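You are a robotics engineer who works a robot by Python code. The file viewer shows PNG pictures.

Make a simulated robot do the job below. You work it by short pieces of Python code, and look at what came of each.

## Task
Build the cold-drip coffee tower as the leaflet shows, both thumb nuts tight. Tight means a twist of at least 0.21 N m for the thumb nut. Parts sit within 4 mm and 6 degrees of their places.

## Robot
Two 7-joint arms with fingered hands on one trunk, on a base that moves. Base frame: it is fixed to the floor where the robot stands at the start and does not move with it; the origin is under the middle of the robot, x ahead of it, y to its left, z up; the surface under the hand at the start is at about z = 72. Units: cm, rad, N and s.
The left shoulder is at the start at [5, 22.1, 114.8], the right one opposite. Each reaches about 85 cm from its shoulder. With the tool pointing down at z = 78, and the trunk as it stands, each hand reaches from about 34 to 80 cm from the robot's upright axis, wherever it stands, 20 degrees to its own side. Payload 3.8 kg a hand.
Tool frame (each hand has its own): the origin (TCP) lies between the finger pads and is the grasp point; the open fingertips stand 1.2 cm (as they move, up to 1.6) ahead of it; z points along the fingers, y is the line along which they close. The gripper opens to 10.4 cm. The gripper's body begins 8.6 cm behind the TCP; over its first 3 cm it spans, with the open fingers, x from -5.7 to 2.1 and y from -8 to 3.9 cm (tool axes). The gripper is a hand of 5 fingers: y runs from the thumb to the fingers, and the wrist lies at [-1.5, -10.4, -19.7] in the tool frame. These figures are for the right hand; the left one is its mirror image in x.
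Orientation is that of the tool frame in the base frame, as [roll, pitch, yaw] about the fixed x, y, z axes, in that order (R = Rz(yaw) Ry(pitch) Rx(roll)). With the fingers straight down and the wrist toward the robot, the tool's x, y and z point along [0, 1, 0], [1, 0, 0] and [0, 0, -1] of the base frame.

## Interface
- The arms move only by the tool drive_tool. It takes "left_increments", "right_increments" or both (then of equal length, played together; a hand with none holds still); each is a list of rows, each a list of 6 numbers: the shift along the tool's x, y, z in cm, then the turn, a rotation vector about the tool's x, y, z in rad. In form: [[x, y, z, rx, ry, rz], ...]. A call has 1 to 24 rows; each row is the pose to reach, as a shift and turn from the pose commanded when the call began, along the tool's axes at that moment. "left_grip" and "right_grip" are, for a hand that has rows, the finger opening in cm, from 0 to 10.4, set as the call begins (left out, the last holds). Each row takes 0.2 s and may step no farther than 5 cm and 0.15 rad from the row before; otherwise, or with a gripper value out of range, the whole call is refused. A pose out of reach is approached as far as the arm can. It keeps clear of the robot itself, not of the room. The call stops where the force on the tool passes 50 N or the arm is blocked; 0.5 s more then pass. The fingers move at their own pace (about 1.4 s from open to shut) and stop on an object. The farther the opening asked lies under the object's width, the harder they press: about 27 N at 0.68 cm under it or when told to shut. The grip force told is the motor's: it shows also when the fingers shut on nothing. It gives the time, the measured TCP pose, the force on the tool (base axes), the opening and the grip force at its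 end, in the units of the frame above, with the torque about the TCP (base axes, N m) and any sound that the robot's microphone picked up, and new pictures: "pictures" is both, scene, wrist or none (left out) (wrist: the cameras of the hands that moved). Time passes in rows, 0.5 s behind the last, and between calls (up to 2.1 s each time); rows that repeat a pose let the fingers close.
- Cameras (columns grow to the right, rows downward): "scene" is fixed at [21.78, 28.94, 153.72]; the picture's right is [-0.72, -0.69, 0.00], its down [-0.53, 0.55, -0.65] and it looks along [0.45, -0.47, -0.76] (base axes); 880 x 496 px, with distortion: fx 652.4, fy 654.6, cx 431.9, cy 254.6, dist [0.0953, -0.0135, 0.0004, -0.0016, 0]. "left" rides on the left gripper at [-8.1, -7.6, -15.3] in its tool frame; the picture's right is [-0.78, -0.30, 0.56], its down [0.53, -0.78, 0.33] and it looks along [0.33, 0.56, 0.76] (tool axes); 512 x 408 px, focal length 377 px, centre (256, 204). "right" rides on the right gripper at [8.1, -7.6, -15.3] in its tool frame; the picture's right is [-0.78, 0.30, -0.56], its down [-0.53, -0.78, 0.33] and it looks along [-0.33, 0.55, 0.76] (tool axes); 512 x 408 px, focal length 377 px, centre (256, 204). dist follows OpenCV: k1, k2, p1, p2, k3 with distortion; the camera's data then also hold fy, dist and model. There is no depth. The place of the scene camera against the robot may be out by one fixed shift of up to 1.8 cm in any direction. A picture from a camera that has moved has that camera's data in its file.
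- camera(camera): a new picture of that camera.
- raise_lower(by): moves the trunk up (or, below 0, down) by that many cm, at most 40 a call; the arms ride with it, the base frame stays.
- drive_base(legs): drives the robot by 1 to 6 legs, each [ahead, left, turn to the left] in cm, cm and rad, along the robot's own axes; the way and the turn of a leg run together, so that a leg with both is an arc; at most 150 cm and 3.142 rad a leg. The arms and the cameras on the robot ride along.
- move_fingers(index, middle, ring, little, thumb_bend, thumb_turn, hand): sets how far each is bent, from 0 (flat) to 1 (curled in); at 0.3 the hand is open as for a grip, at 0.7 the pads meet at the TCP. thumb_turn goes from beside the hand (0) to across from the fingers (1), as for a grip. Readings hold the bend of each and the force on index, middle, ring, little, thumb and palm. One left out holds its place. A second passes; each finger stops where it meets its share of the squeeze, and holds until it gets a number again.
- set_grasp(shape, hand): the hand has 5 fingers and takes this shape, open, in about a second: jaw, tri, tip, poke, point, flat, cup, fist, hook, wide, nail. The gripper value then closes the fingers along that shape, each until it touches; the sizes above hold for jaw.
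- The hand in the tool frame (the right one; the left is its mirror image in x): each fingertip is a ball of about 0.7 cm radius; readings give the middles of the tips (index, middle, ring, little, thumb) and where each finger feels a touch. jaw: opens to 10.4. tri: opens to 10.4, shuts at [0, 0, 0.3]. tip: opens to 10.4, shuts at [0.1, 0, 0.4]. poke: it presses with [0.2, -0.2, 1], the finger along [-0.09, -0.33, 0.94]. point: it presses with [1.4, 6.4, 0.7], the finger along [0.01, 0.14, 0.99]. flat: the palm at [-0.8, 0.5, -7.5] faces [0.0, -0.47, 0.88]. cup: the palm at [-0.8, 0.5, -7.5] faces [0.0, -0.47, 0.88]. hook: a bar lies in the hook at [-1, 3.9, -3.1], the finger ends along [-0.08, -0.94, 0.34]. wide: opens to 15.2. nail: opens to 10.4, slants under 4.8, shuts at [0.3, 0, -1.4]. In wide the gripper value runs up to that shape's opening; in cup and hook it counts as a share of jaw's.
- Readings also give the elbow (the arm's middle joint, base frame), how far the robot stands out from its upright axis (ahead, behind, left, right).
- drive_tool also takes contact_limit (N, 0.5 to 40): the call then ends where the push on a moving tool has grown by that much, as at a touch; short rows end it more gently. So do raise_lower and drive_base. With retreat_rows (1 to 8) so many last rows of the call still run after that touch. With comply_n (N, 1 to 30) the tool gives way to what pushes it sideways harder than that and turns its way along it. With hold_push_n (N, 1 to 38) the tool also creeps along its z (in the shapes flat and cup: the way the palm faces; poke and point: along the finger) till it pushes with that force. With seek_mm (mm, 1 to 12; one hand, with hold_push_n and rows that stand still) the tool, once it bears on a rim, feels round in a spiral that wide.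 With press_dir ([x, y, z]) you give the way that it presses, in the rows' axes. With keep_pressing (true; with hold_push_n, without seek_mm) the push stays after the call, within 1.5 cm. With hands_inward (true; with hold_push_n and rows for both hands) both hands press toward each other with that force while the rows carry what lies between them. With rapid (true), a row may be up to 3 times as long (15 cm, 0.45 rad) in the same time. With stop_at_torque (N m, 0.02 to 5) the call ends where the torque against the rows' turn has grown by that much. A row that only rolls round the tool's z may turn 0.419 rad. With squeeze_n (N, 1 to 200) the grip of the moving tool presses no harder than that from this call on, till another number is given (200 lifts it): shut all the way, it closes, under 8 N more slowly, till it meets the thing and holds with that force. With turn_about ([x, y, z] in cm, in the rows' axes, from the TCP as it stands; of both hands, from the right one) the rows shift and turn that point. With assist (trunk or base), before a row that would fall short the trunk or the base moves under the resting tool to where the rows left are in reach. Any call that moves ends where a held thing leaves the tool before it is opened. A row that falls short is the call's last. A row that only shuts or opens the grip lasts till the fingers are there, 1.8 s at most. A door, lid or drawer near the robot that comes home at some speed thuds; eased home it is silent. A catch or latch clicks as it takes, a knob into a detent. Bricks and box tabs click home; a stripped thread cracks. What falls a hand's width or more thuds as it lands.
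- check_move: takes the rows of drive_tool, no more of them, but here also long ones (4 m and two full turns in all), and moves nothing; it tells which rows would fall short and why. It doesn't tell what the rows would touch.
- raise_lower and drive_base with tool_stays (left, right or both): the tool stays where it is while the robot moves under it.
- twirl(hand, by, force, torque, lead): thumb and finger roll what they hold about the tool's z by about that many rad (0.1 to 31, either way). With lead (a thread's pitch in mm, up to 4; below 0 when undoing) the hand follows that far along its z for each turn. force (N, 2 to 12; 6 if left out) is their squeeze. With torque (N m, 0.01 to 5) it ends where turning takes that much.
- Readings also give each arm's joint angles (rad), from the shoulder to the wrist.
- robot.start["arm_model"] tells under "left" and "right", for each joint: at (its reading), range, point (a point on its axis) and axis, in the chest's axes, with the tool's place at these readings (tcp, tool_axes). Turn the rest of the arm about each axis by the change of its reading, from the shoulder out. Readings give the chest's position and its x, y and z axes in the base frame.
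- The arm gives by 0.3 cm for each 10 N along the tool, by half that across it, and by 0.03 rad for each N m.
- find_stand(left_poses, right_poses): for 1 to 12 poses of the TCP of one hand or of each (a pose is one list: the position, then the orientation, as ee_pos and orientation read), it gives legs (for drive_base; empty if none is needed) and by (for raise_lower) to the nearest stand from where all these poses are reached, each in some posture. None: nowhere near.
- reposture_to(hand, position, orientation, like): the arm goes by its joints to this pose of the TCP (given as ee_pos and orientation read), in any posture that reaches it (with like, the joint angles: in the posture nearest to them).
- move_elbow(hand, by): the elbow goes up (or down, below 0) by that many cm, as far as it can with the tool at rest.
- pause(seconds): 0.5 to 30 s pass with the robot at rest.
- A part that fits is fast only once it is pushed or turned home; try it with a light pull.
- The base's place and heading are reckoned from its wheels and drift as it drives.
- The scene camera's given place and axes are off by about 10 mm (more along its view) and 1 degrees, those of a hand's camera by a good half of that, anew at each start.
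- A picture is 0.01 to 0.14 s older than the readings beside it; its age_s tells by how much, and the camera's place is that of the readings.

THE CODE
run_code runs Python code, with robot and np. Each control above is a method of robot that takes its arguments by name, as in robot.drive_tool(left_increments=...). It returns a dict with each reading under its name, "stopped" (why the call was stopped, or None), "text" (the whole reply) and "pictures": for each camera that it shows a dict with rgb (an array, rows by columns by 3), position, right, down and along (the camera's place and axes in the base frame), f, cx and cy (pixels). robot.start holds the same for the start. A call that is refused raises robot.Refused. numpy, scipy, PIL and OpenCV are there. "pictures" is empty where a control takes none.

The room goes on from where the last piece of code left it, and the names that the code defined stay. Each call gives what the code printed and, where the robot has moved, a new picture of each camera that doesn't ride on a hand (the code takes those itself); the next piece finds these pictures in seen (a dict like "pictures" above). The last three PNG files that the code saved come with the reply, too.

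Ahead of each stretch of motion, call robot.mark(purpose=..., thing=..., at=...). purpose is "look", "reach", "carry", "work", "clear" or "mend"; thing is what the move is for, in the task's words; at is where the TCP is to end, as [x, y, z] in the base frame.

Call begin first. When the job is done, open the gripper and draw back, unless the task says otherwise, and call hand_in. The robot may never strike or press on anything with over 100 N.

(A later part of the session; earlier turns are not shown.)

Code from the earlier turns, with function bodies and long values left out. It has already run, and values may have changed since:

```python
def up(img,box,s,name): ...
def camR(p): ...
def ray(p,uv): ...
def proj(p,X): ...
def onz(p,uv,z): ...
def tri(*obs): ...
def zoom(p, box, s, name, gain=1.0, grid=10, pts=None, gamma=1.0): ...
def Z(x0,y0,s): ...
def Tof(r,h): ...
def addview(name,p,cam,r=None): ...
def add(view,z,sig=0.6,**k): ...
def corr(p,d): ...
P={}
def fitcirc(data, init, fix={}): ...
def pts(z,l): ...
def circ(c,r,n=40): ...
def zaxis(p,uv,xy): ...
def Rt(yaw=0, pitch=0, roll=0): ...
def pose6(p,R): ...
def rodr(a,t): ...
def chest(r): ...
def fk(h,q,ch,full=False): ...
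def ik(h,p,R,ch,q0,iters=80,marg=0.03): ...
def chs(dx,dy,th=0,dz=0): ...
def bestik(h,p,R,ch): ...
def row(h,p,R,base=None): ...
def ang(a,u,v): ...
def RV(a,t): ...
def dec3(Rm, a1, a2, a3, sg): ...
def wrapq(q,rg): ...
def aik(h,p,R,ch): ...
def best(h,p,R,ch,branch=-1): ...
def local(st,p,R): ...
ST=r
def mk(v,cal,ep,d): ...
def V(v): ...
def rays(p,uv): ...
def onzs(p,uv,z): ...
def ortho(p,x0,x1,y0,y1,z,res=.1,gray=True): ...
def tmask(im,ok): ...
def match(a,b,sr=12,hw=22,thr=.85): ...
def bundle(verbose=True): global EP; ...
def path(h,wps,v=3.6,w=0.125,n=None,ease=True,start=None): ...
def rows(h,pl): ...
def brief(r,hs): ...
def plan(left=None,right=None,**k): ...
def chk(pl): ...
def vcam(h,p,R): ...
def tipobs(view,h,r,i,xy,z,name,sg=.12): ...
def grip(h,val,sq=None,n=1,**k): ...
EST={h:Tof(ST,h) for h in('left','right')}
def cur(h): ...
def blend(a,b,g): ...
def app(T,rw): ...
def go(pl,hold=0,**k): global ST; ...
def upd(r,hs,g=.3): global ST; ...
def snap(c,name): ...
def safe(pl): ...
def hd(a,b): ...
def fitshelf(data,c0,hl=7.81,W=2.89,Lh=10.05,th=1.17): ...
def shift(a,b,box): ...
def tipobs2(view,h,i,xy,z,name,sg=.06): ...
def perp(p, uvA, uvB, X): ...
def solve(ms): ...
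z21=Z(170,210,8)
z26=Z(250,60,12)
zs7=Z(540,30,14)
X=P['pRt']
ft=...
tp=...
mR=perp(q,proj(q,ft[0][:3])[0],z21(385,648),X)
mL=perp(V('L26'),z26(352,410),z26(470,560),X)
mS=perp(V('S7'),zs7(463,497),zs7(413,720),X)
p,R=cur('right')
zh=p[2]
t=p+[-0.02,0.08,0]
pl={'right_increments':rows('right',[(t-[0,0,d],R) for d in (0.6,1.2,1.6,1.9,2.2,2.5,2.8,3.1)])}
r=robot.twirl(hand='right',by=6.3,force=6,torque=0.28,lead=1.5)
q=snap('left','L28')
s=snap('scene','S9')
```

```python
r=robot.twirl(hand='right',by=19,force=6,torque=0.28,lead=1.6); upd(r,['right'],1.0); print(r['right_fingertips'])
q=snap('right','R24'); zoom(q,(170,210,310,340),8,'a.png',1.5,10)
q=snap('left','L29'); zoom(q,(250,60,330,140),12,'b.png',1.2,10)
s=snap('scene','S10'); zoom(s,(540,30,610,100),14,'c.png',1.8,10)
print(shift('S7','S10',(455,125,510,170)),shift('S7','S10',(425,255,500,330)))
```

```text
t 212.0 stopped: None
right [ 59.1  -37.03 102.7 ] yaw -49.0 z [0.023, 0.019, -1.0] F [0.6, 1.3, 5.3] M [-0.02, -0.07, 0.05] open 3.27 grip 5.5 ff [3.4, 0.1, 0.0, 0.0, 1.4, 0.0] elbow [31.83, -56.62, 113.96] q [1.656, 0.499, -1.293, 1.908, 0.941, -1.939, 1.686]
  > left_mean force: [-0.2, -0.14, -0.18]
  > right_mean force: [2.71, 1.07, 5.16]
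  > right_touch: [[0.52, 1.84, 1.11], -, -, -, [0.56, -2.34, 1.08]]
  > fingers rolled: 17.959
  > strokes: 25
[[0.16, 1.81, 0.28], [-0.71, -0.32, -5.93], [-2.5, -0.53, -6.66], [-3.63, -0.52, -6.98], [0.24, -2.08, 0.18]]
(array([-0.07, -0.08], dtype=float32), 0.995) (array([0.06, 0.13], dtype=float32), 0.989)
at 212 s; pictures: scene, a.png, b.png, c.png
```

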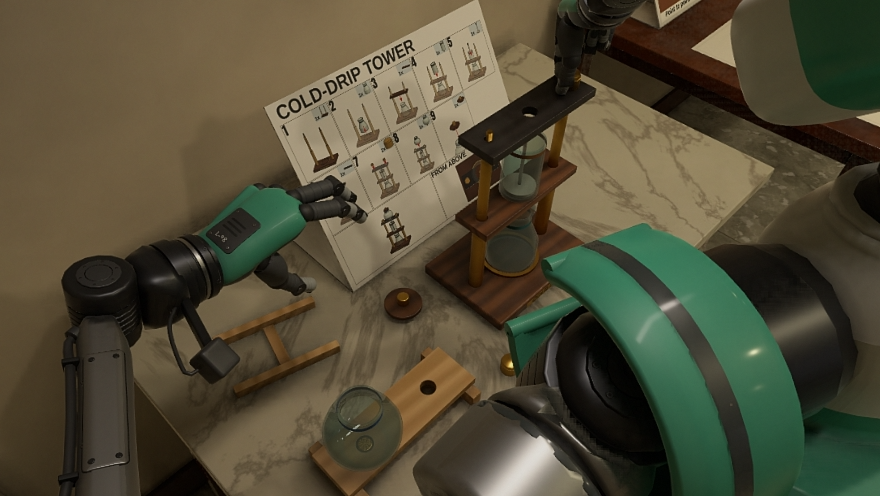

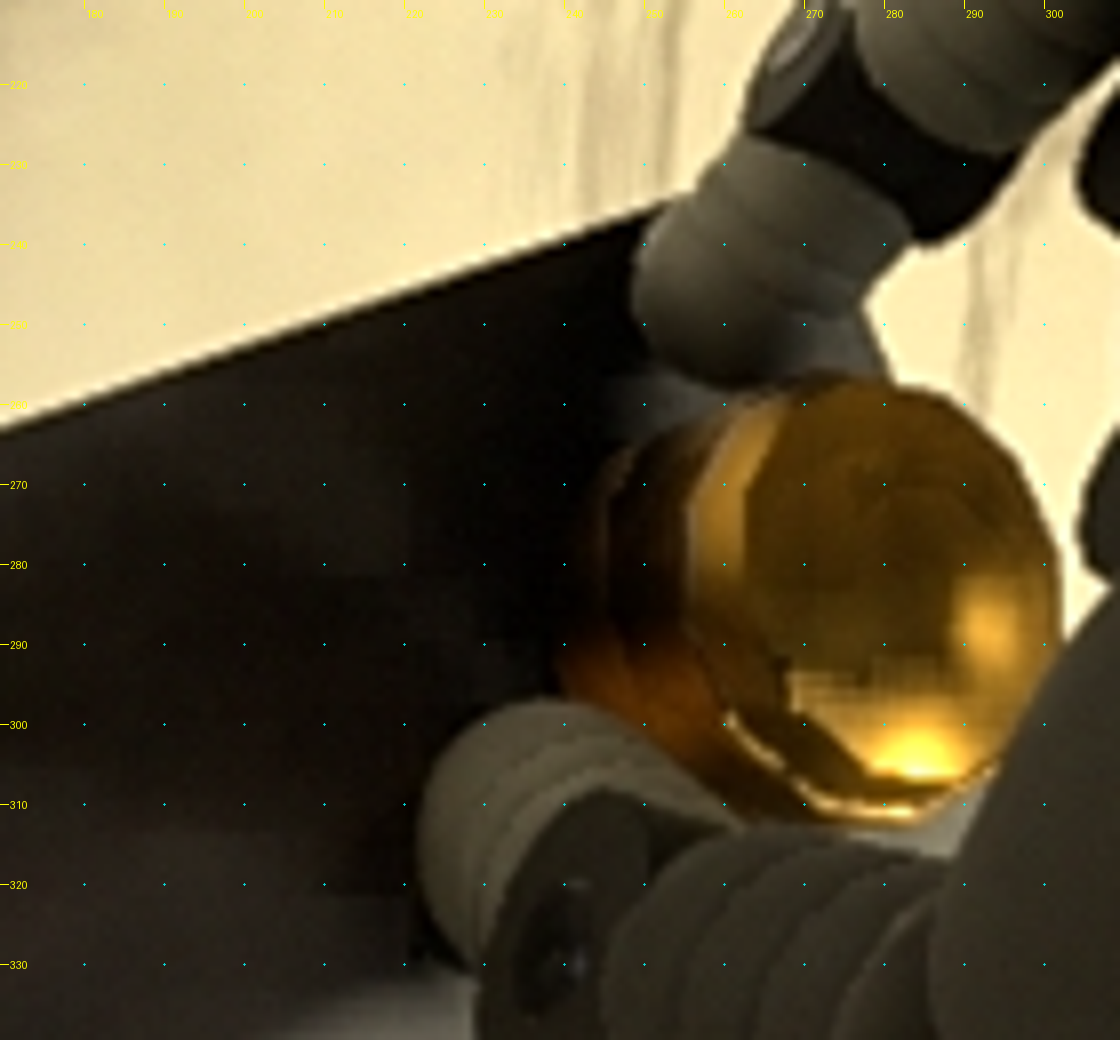

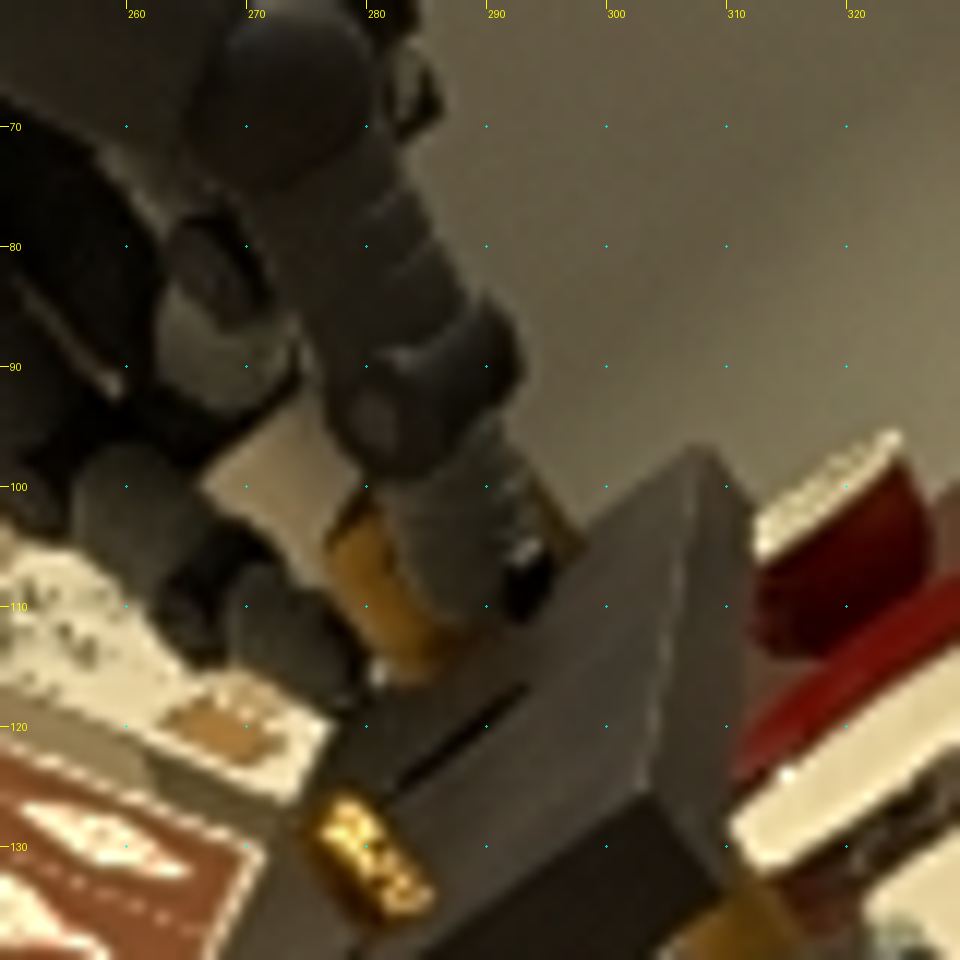

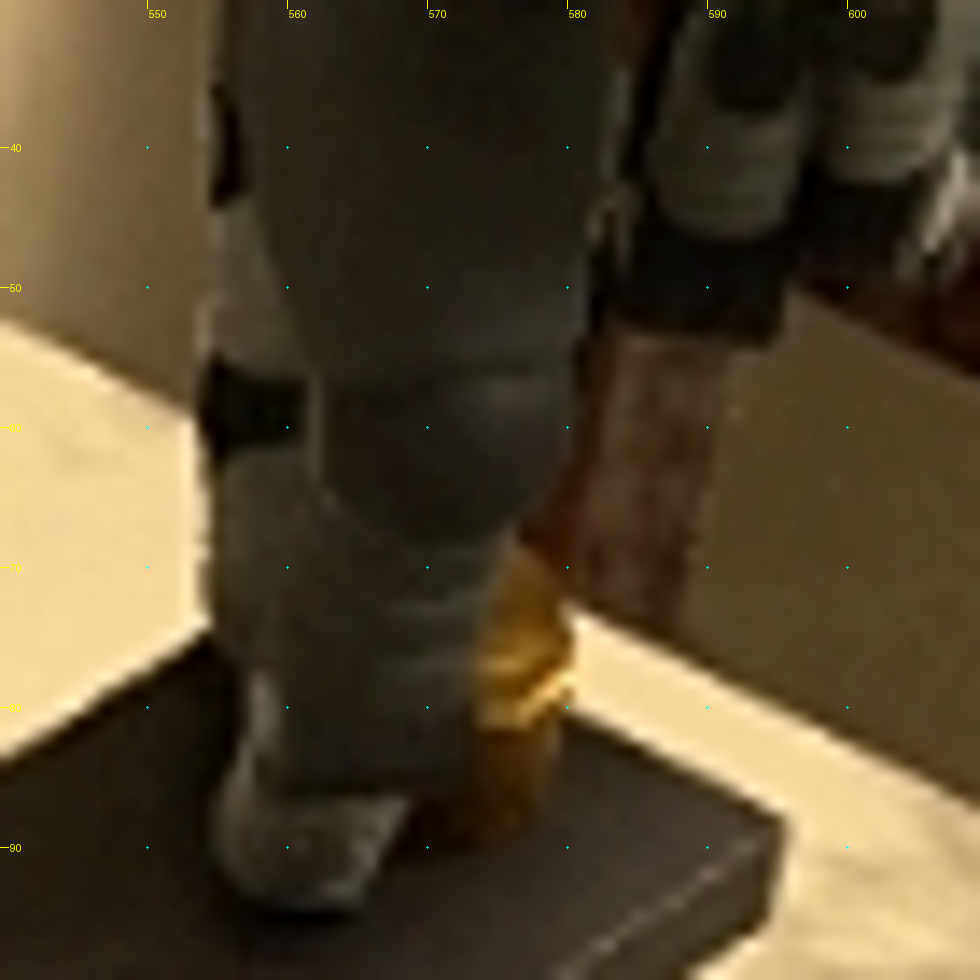

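```python
print(r['text']); print([k for k in r.keys()])
q=V('R24'); zoom(q,(0,0,512,408),2.5,'a.png',2.0,20)
```

```text
time: 212.0
left_ee_pos: [59.69, 2.1, 100.69]
left_orientation: [2.446, 0.001, 0.0]
left_wrist_force: [-0.5, 0.8, 0.4]
left_mean force: [-0.2, -0.14, -0.18]
left_moment: [-0.03, 0.01, -0.04]
left_opening: 7.57
left_gripper_force: 0.0
left_shape: tri
left_bend: [0.41, 0.41, 0.95, 0.96, 0.41, 0.99]
left_finger forces: [0.0, 0.1, 0.0, 0.0, 0.1, 0.1]
left_fingertips: [[-0.85, 4.39, 0.44], [0.73, 4.36, 0.44], [2.45, -0.68, -5.64], [3.63, -0.83, -6.21], [0.02, -4.59, 0.3]]
left_joint angles: [1.977, 1.937, -1.936, 1.991, 2.786, -1.119, -1.532]
left_elbow: [30.59, 34.43, 111.58]
right_ee_pos: [59.1, -37.03, 102.7]
right_orientation: [-3.142, -0.03, 0.715]
right_wrist_force: [0.6, 1.3, 5.3]
right_mean force: [2.71, 1.07, 5.16]
right_moment: [-0.02, -0.07, 0.05]
right_opening: 3.27
right_gripper_force: 5.5
right_shape: tip
right_bend: [0.63, 1.0, 1.0, 1.0, 0.57, 1.0]
right_finger forces: [3.4, 0.1, 0.0, 0.0, 1.4, 0.0]
right_fingertips: [[0.16, 1.81, 0.28], [-0.71, -0.32, -5.93], [-2.5, -0.53, -6.66], [-3.63, -0.52, -6.98], [0.24, -2.08, 0.18]]
right_touch: [[0.52, 1.84, 1.11], -, -, -, [0.56, -2.34, 1.08]]
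right_joint angles: [1.656, 0.499, -1.293, 1.908, 0.941, -1.939, 1.686]
right_elbow: [31.83, -56.62, 113.96]
trunk travel left (down, up): [-22.6, 23.0]
robot x, y, heading: [14.34, -13.56, -0.37]
stands out: [54.9, 35.7, 56.3, 40.0]
chest position: [15.21, -13.71, 115.32]
chest axes: [[0.922, -0.3613, -0.1394], [0.3648, 0.9311, -0.0003], [0.1299, -0.0506, 0.9902]]
fingers rolled: 17.959
strokes: 25
['stopped', 'text', 'time', 'left_ee_pos', 'left_orientation', 'left_wrist_force', 'left_mean force', 'left_moment', 'left_opening', 'left_gripper_force', 'left_shape', 'left_bend', 'left_finger forces', 'left_fingertips', 'left_joint angles', 'left_elbow', 'right_ee_pos', 'right_orientation', 'right_wrist_force', 'right_mean force', 'right_moment', 'right_opening', 'right_gripper_force', 'right_shape', 'right_bend', 'right_finger forces', 'right_fingertips', 'right_touch', 'right_joint angles', 'right_elbow', 'trunk travel left (down, up)', 'robot x, y, heading', 'stands out', 'chest position', 'chest axes', 'fingers rolled', 'strokes', 'pictures']
at 212 s; pictures: a.png
```

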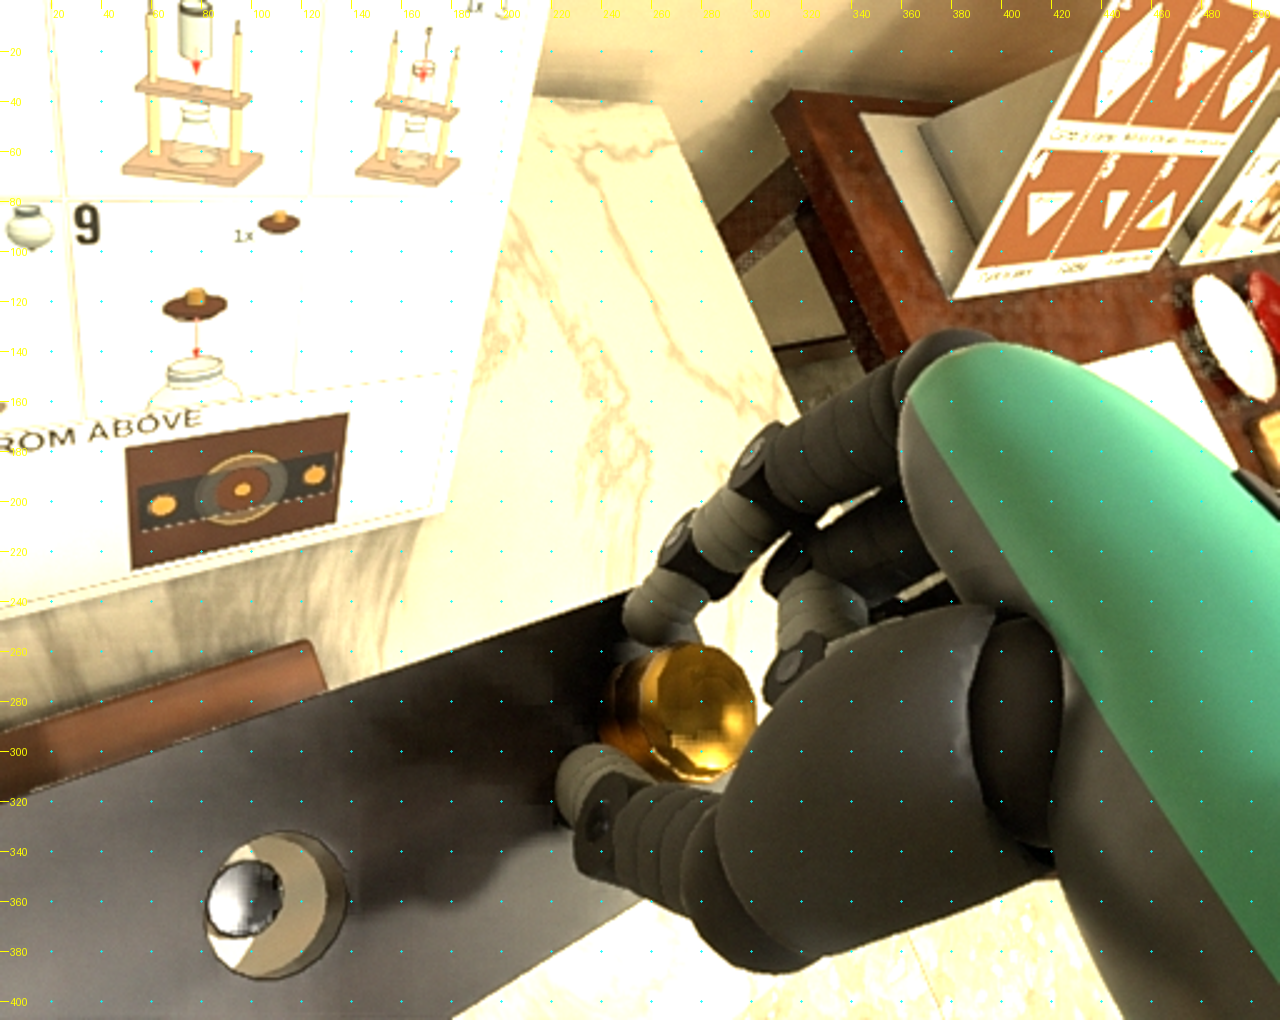

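```python
robot.mark(purpose='mend',thing='thumb nut',at=[58.4,-37.75,103.15])
p,R=cur('right')
c=np.array([58.42,-37.75,103.2])
pl0=[(p+[0,0,.3],R),(p+[-.15,-.15,.55],Rt(-49))]
pl={'right_increments':rows('right',pl0+path('right',[(c+[0,0,.1],Rt(-20)),(c,Rt(30))],w=.14,start=pl0[-1]))}
if safe(pl):
    go(pl,right_grip=5.0)
    upd(robot.set_grasp(shape='tri',hand='right'),['right']);print(ST['right_fingertips'])
    q=snap('right','R25'); zoom(q,(170,210,310,340),8,'a.png',1.5,10,pts=proj(q,circ(np.r_[cur('right')[0][:2],103.6],1.19,24)))
    q=snap('left','L30'); zoom(q,(250,60,330,140),12,'b.png',1.2,10)
    s=snap('scene','S11'); zoom(s,(540,30,610,100),14,'c.png',1.8,10)
```

```text
14 rows every row is in reach
right reading-plan [ 0.05 -0.04  0.02] rot [0.003, 0.001, -0.0]
t 215.2 stopped: None
right [ 58.47 -37.79 103.22] yaw 30.0 z [-0.001, 0.003, -1.0] F [-0.3, 1.5, 0.2] M [-0.03, -0.02, -0.02] open 4.93 grip 0.0 ff [0.0, 0.1, 0.0, 0.0, 0.0, 0.0] elbow [23.83, -62.14, 113.41] q [1.602, 0.831, -1.213, 1.904, 1.489, -1.218, 0.168]
  > right joints allow a turn about the tool's z of: [3.316, -2.793]
t 216.1 stopped: None
right [ 58.48 -37.84 103.27] yaw 29.8 z [-0.0, 0.002, -1.0] F [0.0, -0.4, 0.3] M [0.0, -0.01, 0.02] open 9.75 grip 0.1 ff [0.0, 0.0, 0.0, 0.1, 0.1, 0.1] elbow [24.13, -61.98, 113.84] q [1.602, 0.829, -1.213, 1.902, 1.489, -1.22, 0.171]
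[[0.92, 5.85, 0.31], [-0.83, 5.52, 0.5], [-2.47, -0.68, -5.62], [-3.58, -0.76, -6.2], [0.0, -5.91, 0.18]]
at 216 s; pictures: scene, a.png, b.png, c.png
```

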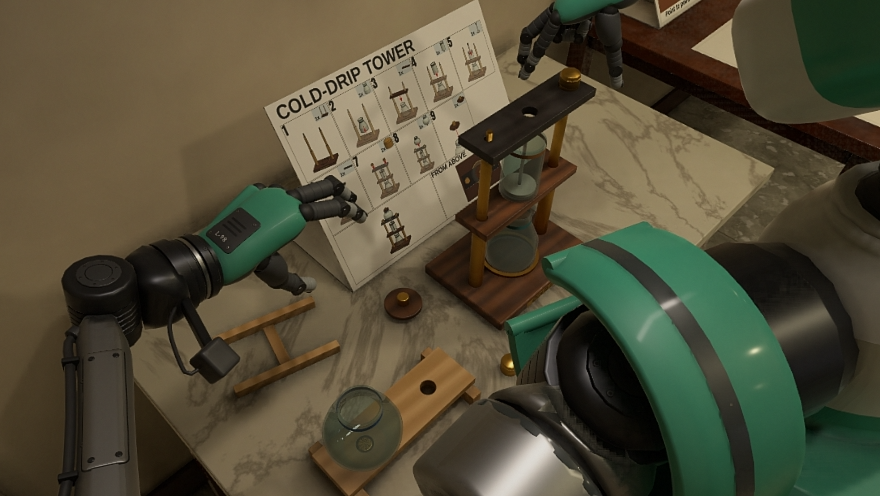

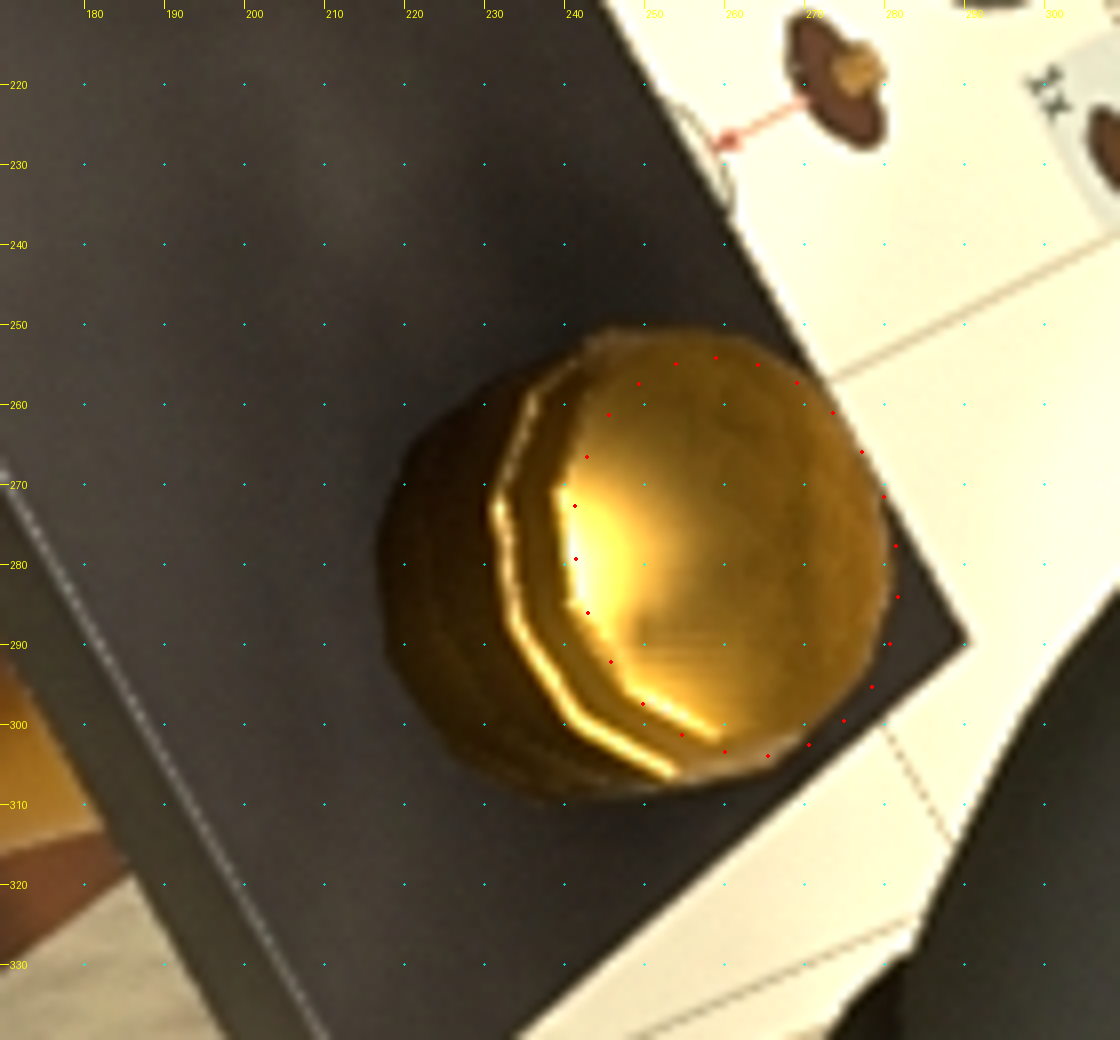

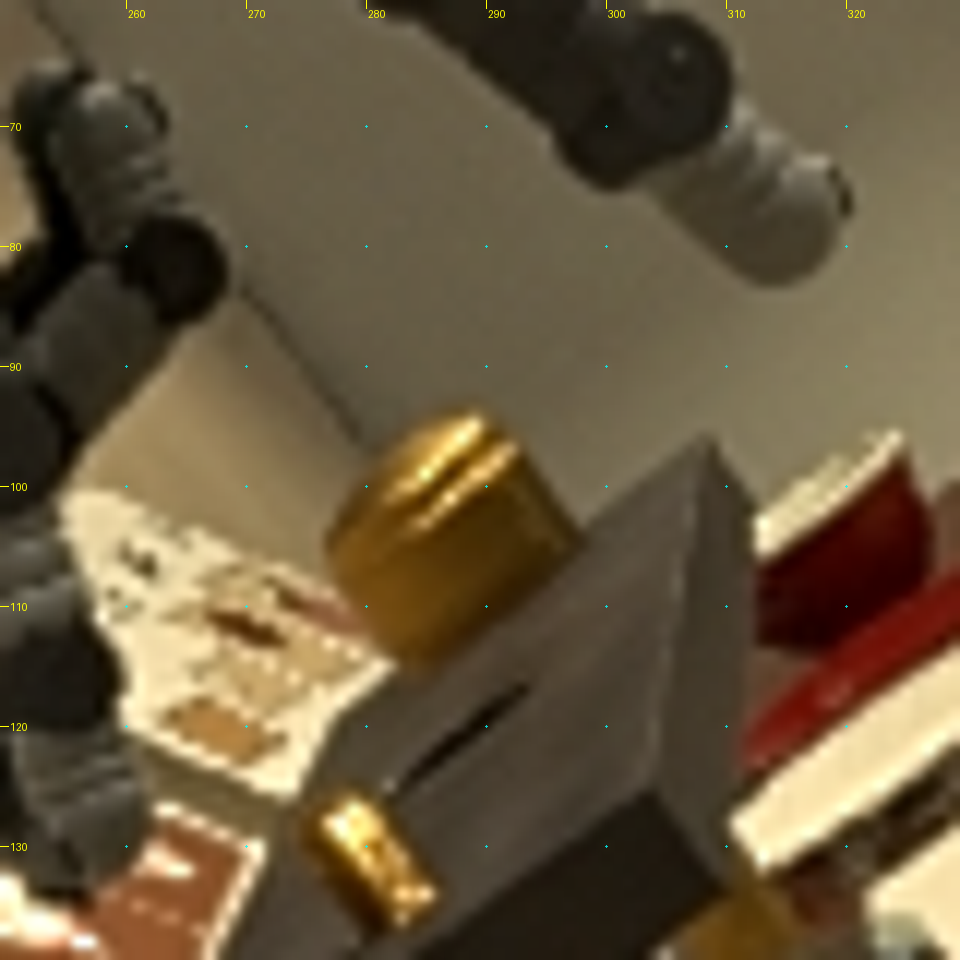

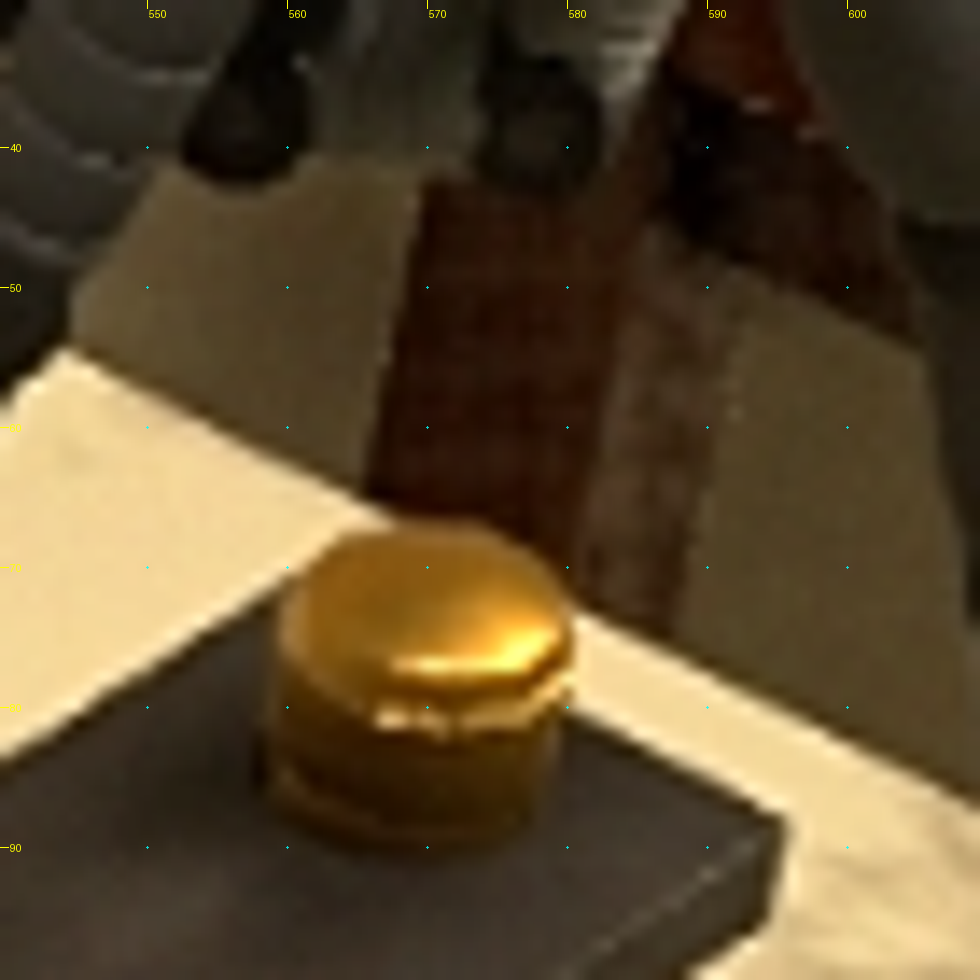

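```python
robot.mark(purpose='work',thing='thumb nut',at=[58.5,-37.75,103.05])
p,R=cur('right')
t=p+R@np.array([0,0.1,0.17])
r=go({'right_increments':rows('right',[(t,R)]*6)},right_grip=0,squeeze_n=22);print(r['right_fingertips'])
q=snap('right','R26'); zoom(q,(170,210,310,340),8,'a.png',1.5,10)
```

```text
right reading-plan [ 0.11 -0.08 -0.03] rot [0.001, 0.0, -0.002]
t 217.9 stopped: None
right [ 58.65 -37.82 103.03] yaw 29.8 z [-0.0, 0.002, -1.0] F [-0.4, 0.7, -1.1] M [-0.02, 0.0, 0.06] open 6.69 grip 0.1 ff [0.1, 0.0, 0.0, 0.0, 0.0, 0.1] elbow [24.23, -61.92, 113.8] q [1.599, 0.829, -1.215, 1.901, 1.484, -1.216, 0.171]
  > left_mean force: [-0.05, -0.14, -0.16]
  > right_mean force: [-0.02, 0.03, 0.1]
  > right joints allow a turn about the tool's z of: [3.316, -2.793]
[[0.86, 5.66, 0.38], [-0.87, 3.45, 0.38], [-2.47, -0.68, -5.62], [-3.58, -0.76, -6.2], [-0.02, -3.34, 0.32]]
at 218 s; pictures: scene, a.png
```

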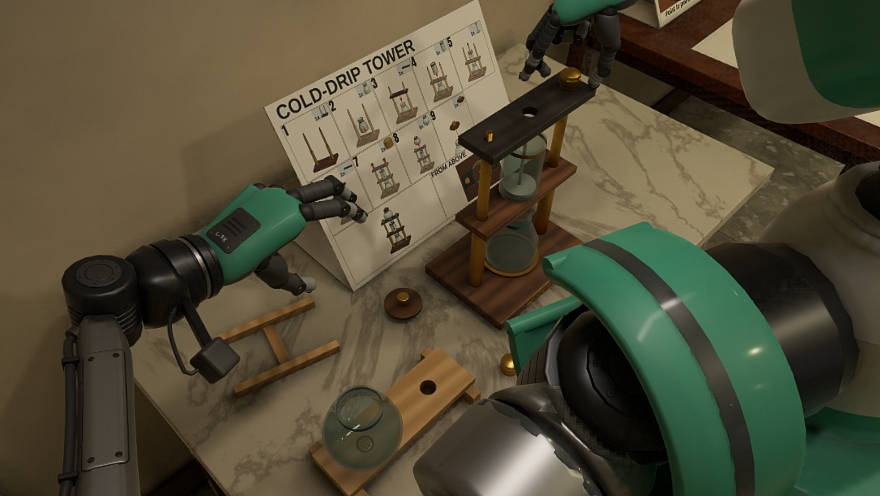

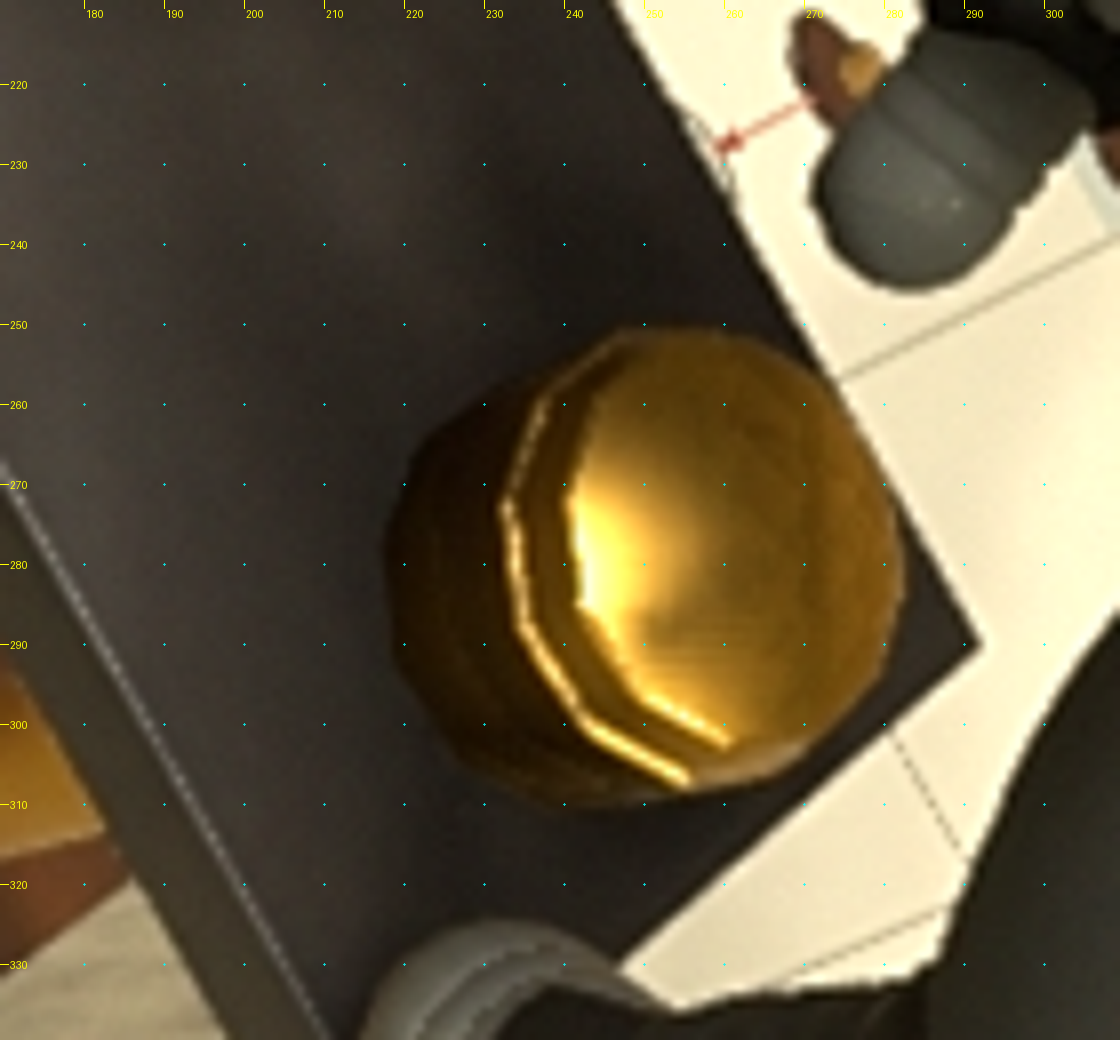

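```python
r=grip('right',0,22); print(r['right_bend'])
q=snap('right','R27'); zoom(q,(170,150,370,360),5,'a.png',1.5,10)
```

```text
right reading-plan [-0.22 -0.2  -0.02] rot [0.001, 0.0, -0.002]
t 220.4 stopped: None
right [ 58.35 -37.96 103.03] yaw 29.8 z [-0.0, 0.002, -1.0] F [-2.6, -2.4, 0.1] M [0.01, -0.09, 0.07] open 4.33 grip 22.2 ff [0.8, 10.4, 0.0, 0.0, 15.9, 0.1] elbow [24.19, -62.16, 113.63] q [1.599, 0.831, -1.215, 1.902, 1.485, -1.218, 0.169]
  > left_mean force: [0.25, 0.11, -0.06]
  > right_mean force: [-1.5, -0.8, -0.09]
  > right_touch: [[0.87, 3.84, 1.27], [-0.75, 1.14, 0.34], -, -, [0.06, -1.13, 0.19]]
  > right joints allow a turn about the tool's z of: [3.316, -2.793]
[[0.8, 4.14, 0.71], [-0.84, 1.6, 0.35], [-2.5, -0.71, -5.9], [-3.62, -0.79, -6.52], [0.1, -1.67, 0.2]]
[0.41, 0.64, 0.98, 0.99, 0.6, 1.0]
at 220 s; pictures: scene, a.png
```

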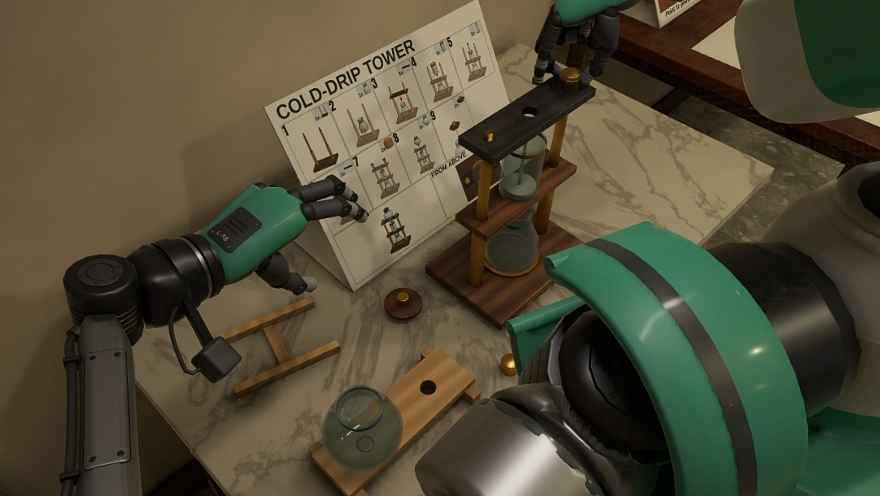

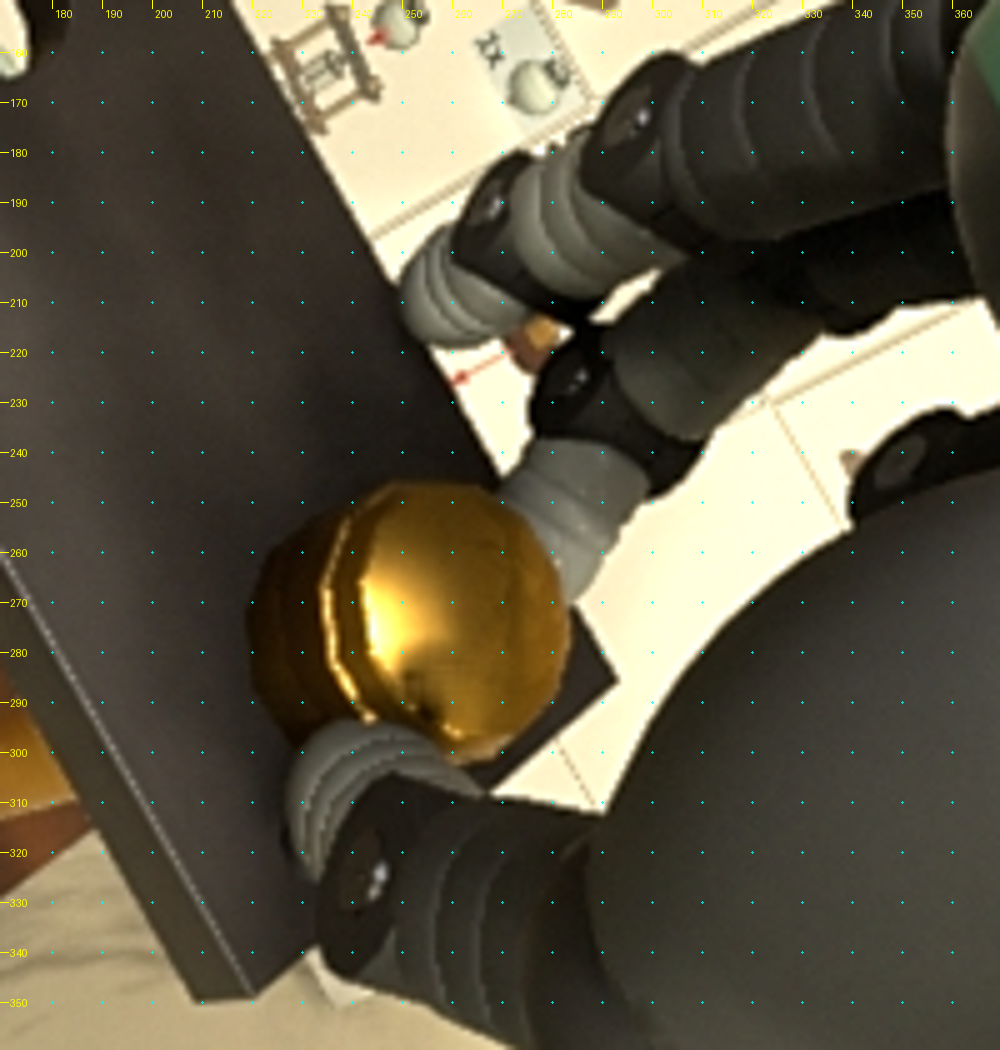

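```python
robot.mark(purpose='mend',thing='thumb nut',at=[58.5,-37.78,103.15])
EST['right']=(np.array([58.57,-37.78,103.04]),EST['right'][1])
p,R=cur('right')
r=go({'right_increments':rows('right',[(p,R),(p+[0,0,.1],R)]+[(p+[0,0,.45],R)]*3)},right_grip=3.8);print(r['right_fingertips'],r['right_bend'])
q=snap('right','R28'); zoom(q,(170,150,370,360),5,'a.png',1.5,10)
```

```text
right reading-plan [-0.07 -0.12 -0.34] rot [-0.001, 0.005, -0.002]
t 222.4 stopped: None
right [ 58.5  -37.9  103.15] yaw 29.7 z [-0.005, 0.0, -1.0] F [-1.2, -2.9, -6.4] M [0.02, -0.04, 0.02] open 4.1 grip 13.9 ff [0.1, 8.5, 0.0, 0.0, 10.7, 0.0] elbow [23.98, -61.9, 113.39] q [1.602, 0.827, -1.211, 1.899, 1.487, -1.225, 0.171]
  > left_mean force: [-0.27, 0.03, 0.09]
  > right_mean force: [-1.97, -3.28, -6.07]
  > right_touch: [-, [-0.58, 1.23, 0.41], -, -, [0.19, -1.24, 0.29]]
  > right joints allow a turn about the tool's z of: [3.316, -2.793]
[[0.79, 3.71, 0.76], [-0.82, 1.56, 0.4], [-2.47, -0.51, -6.58], [-3.72, -0.59, -6.99], [0.08, -1.83, 0.29]] [0.42, 0.63, 1.0, 1.0, 0.61, 1.0]
at 222 s; pictures: scene, a.png
```

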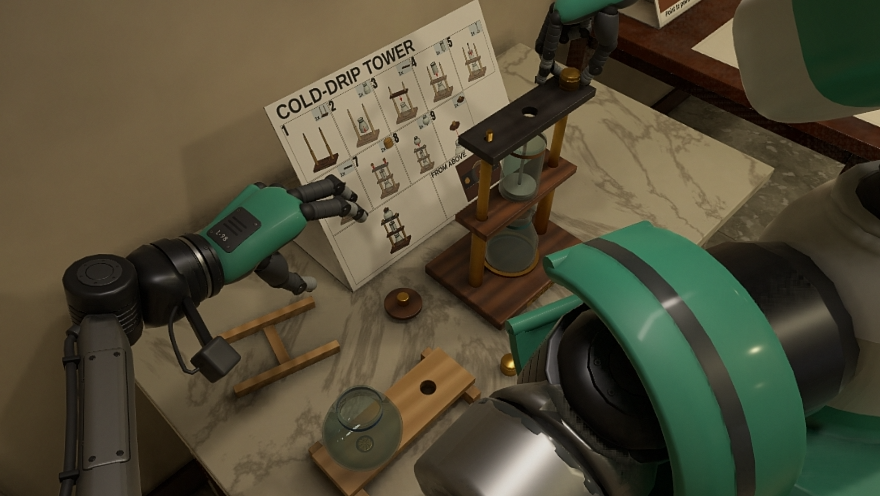

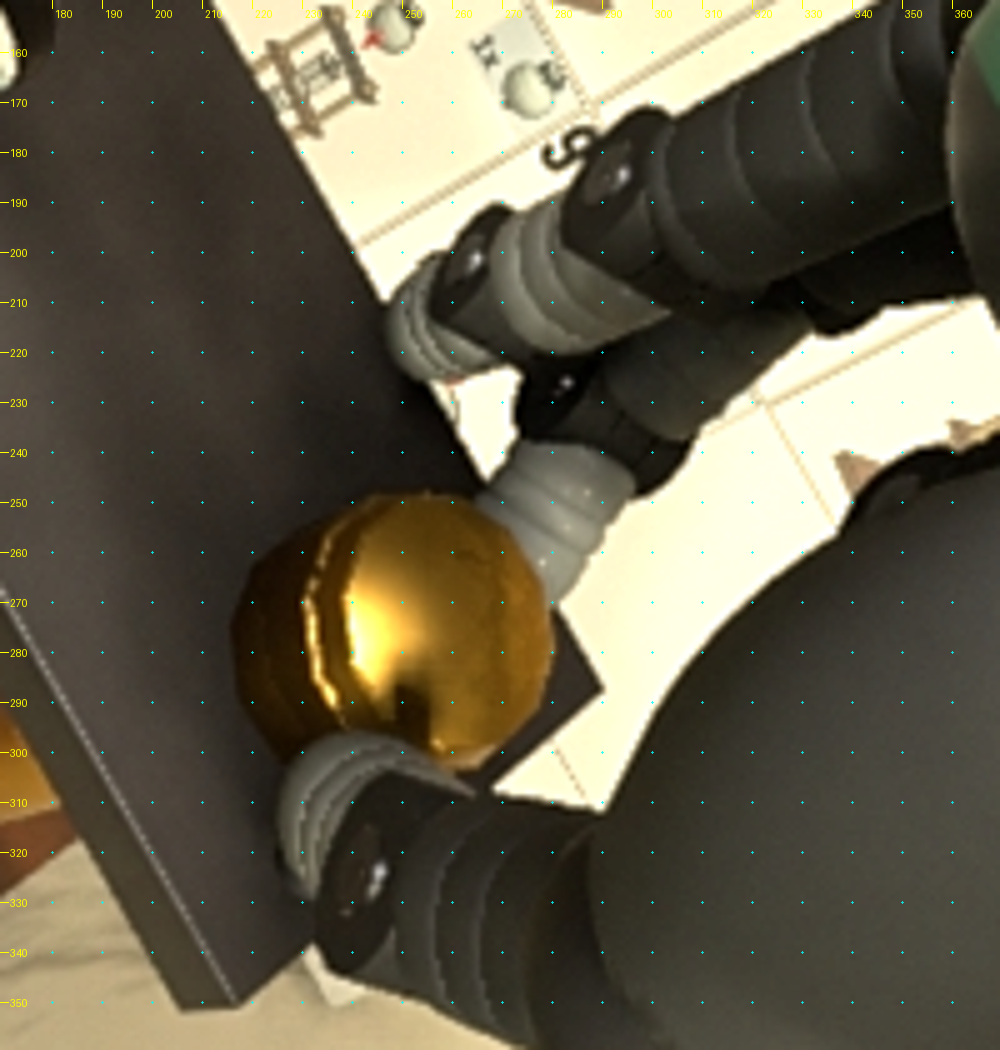

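```python
EST['right']=(np.array([58.57,-37.78,103.49]),Rt(29.8))
p,R=cur('right')
r=go({'right_increments':rows('right',[(p+[0,0,-.25],R)]*5)},right_grip=6.5);print(r['right_fingertips'],r['right_bend'])
q=snap('right','R29'); zoom(q,(170,130,390,380),4.5,'a.png',1.5,10)
s=snap('scene','S12');print(shift('S7','S12',(455,125,510,170)),shift('S7','S12',(425,255,500,330)))
```

```text
right reading-plan [-0.1  -0.05 -0.06] rot [0.003, 0.001, 0.001]
t 223.9 stopped: None
right [ 58.47 -37.83 103.18] yaw 29.9 z [-0.001, 0.003, -1.0] F [-0.3, 0.9, -0.3] M [0.03, 0.01, -0.02] open 7.41 grip 0.0 ff [0.0, 0.1, 0.1, 0.0, 0.0, 0.0] elbow [24.13, -62.13, 113.5] q [1.6, 0.826, -1.211, 1.899, 1.485, -1.222, 0.171]
  > left_mean force: [-0.09, 0.1, -0.1]
  > right_mean force: [-0.01, -0.56, -0.24]
  > right joints allow a turn about the tool's z of: [3.316, -2.793]
[[0.9, 5.82, 0.31], [-0.88, 3.99, 0.42], [-2.51, -0.62, -5.82], [-3.76, -0.71, -6.28], [0.03, -4.1, 0.33]] [0.31, 0.45, 0.97, 0.97, 0.44, 0.99]
(array([-0.04, -0.1 ], dtype=float32), 0.997) (array([-0.03,  0.02], dtype=float32), 0.998)
at 225 s; pictures: scene, a.png
```

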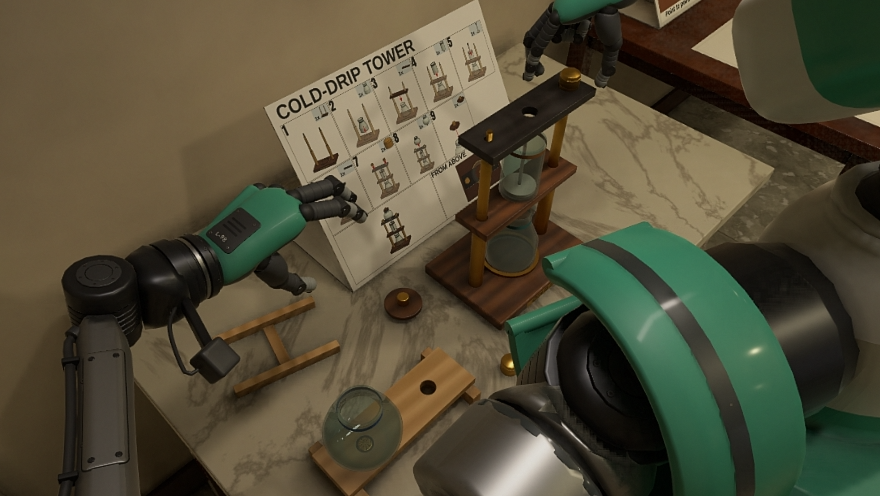

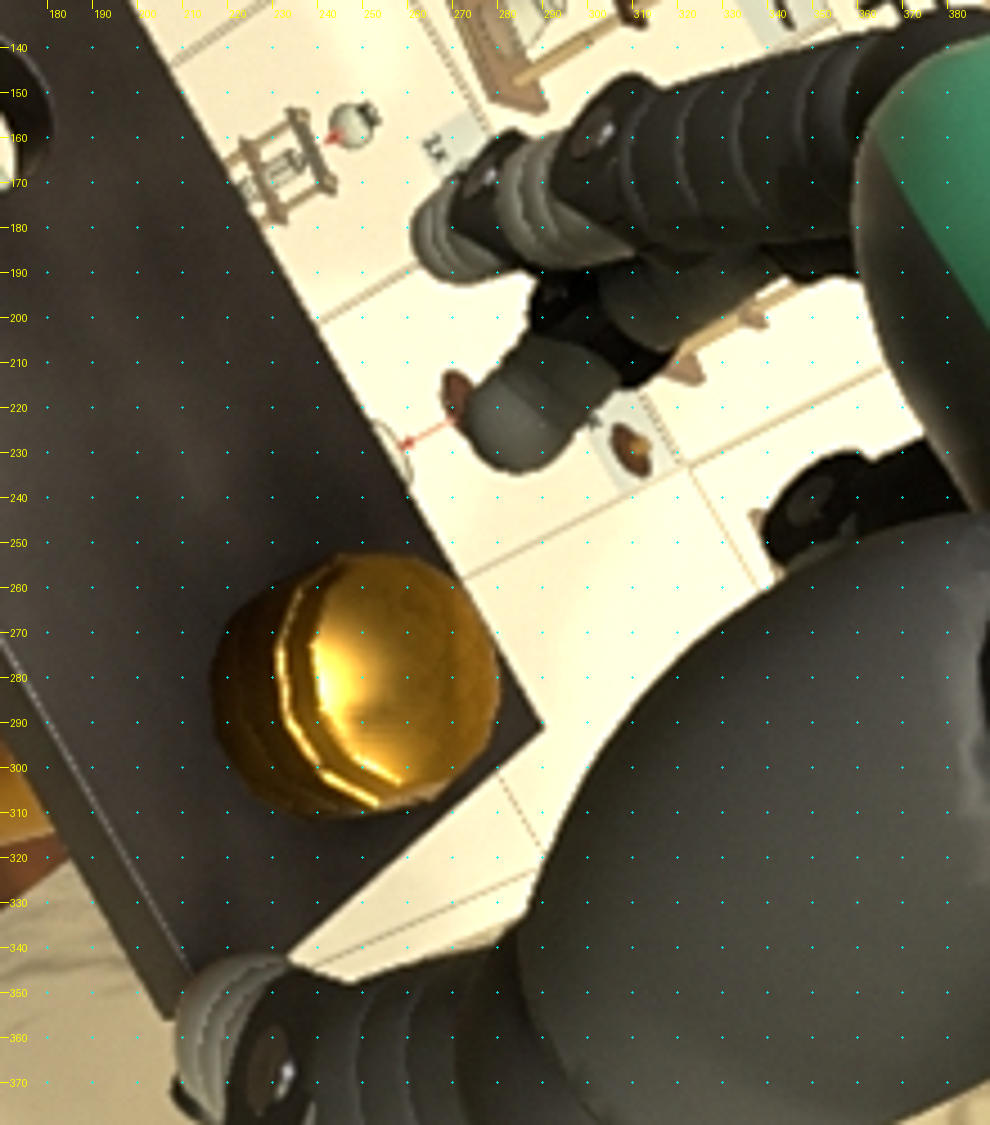

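```python
r=grip('right',10.4); print(r['right_bend'])
r=grip('right',4.5); print(r['right_bend'])
```

```text
right reading-plan [-0.08 -0.05 -0.04] rot [0.002, 0.001, 0.001]
t 230.1 stopped: None
right [ 58.46 -37.84 103.18] yaw 29.9 z [-0.001, 0.003, -1.0] F [0.5, 0.4, 0.1] M [-0.03, -0.01, -0.02] open 9.64 grip 0.1 ff [0.1, 0.0, 0.0, 0.1, 0.1, 0.0] elbow [24.13, -62.13, 113.5] q [1.6, 0.826, -1.211, 1.899, 1.485, -1.222, 0.171]
  > left_mean force: [-0.16, -0.01, -0.02]
  > right_mean force: [-0.14, -0.04, -0.1]
  > right joints allow a turn about the tool's z of: [3.316, -2.793]
[[0.75, 5.44, 0.33], [-0.93, 5.9, 0.4], [-2.52, -0.73, -5.52], [-3.69, -0.81, -6.17], [-0.02, -6.04, 0.1]]
[0.32, 0.3, 0.95, 0.96, 0.34, 0.97]
right reading-plan [-0.06 -0.03 -0.03] rot [0.001, 0.0, 0.001]
t 231.9 stopped: None
right [ 58.46 -37.84 103.18] yaw 29.9 z [-0.001, 0.003, -1.0] F [-0.4, 0.1, -0.4] M [-0.05, 0.06, 0.01] open 4.36 grip 0.0 ff [0.0, 0.0, 0.0, 0.0, 0.1, 0.0] elbow [24.13, -62.13, 113.5] q [1.6, 0.826, -1.211, 1.899, 1.485, -1.222, 0.171]
  > left_mean force: [0.12, -0.04, 0.09]
  > right_mean force: [-0.12, 0.11, 0.05]
  > right joints allow a turn about the tool's z of: [3.316, -2.793]
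[[0.78, 2.92, 0.37], [-0.92, 2.88, 0.42], [-2.52, -0.73, -5.52], [-3.54, -0.79, -6.21], [0.02, -2.83, 0.3]]
[0.53, 0.54, 0.95, 0.96, 0.54, 1.0]
at 232 s; pictures: scene
```

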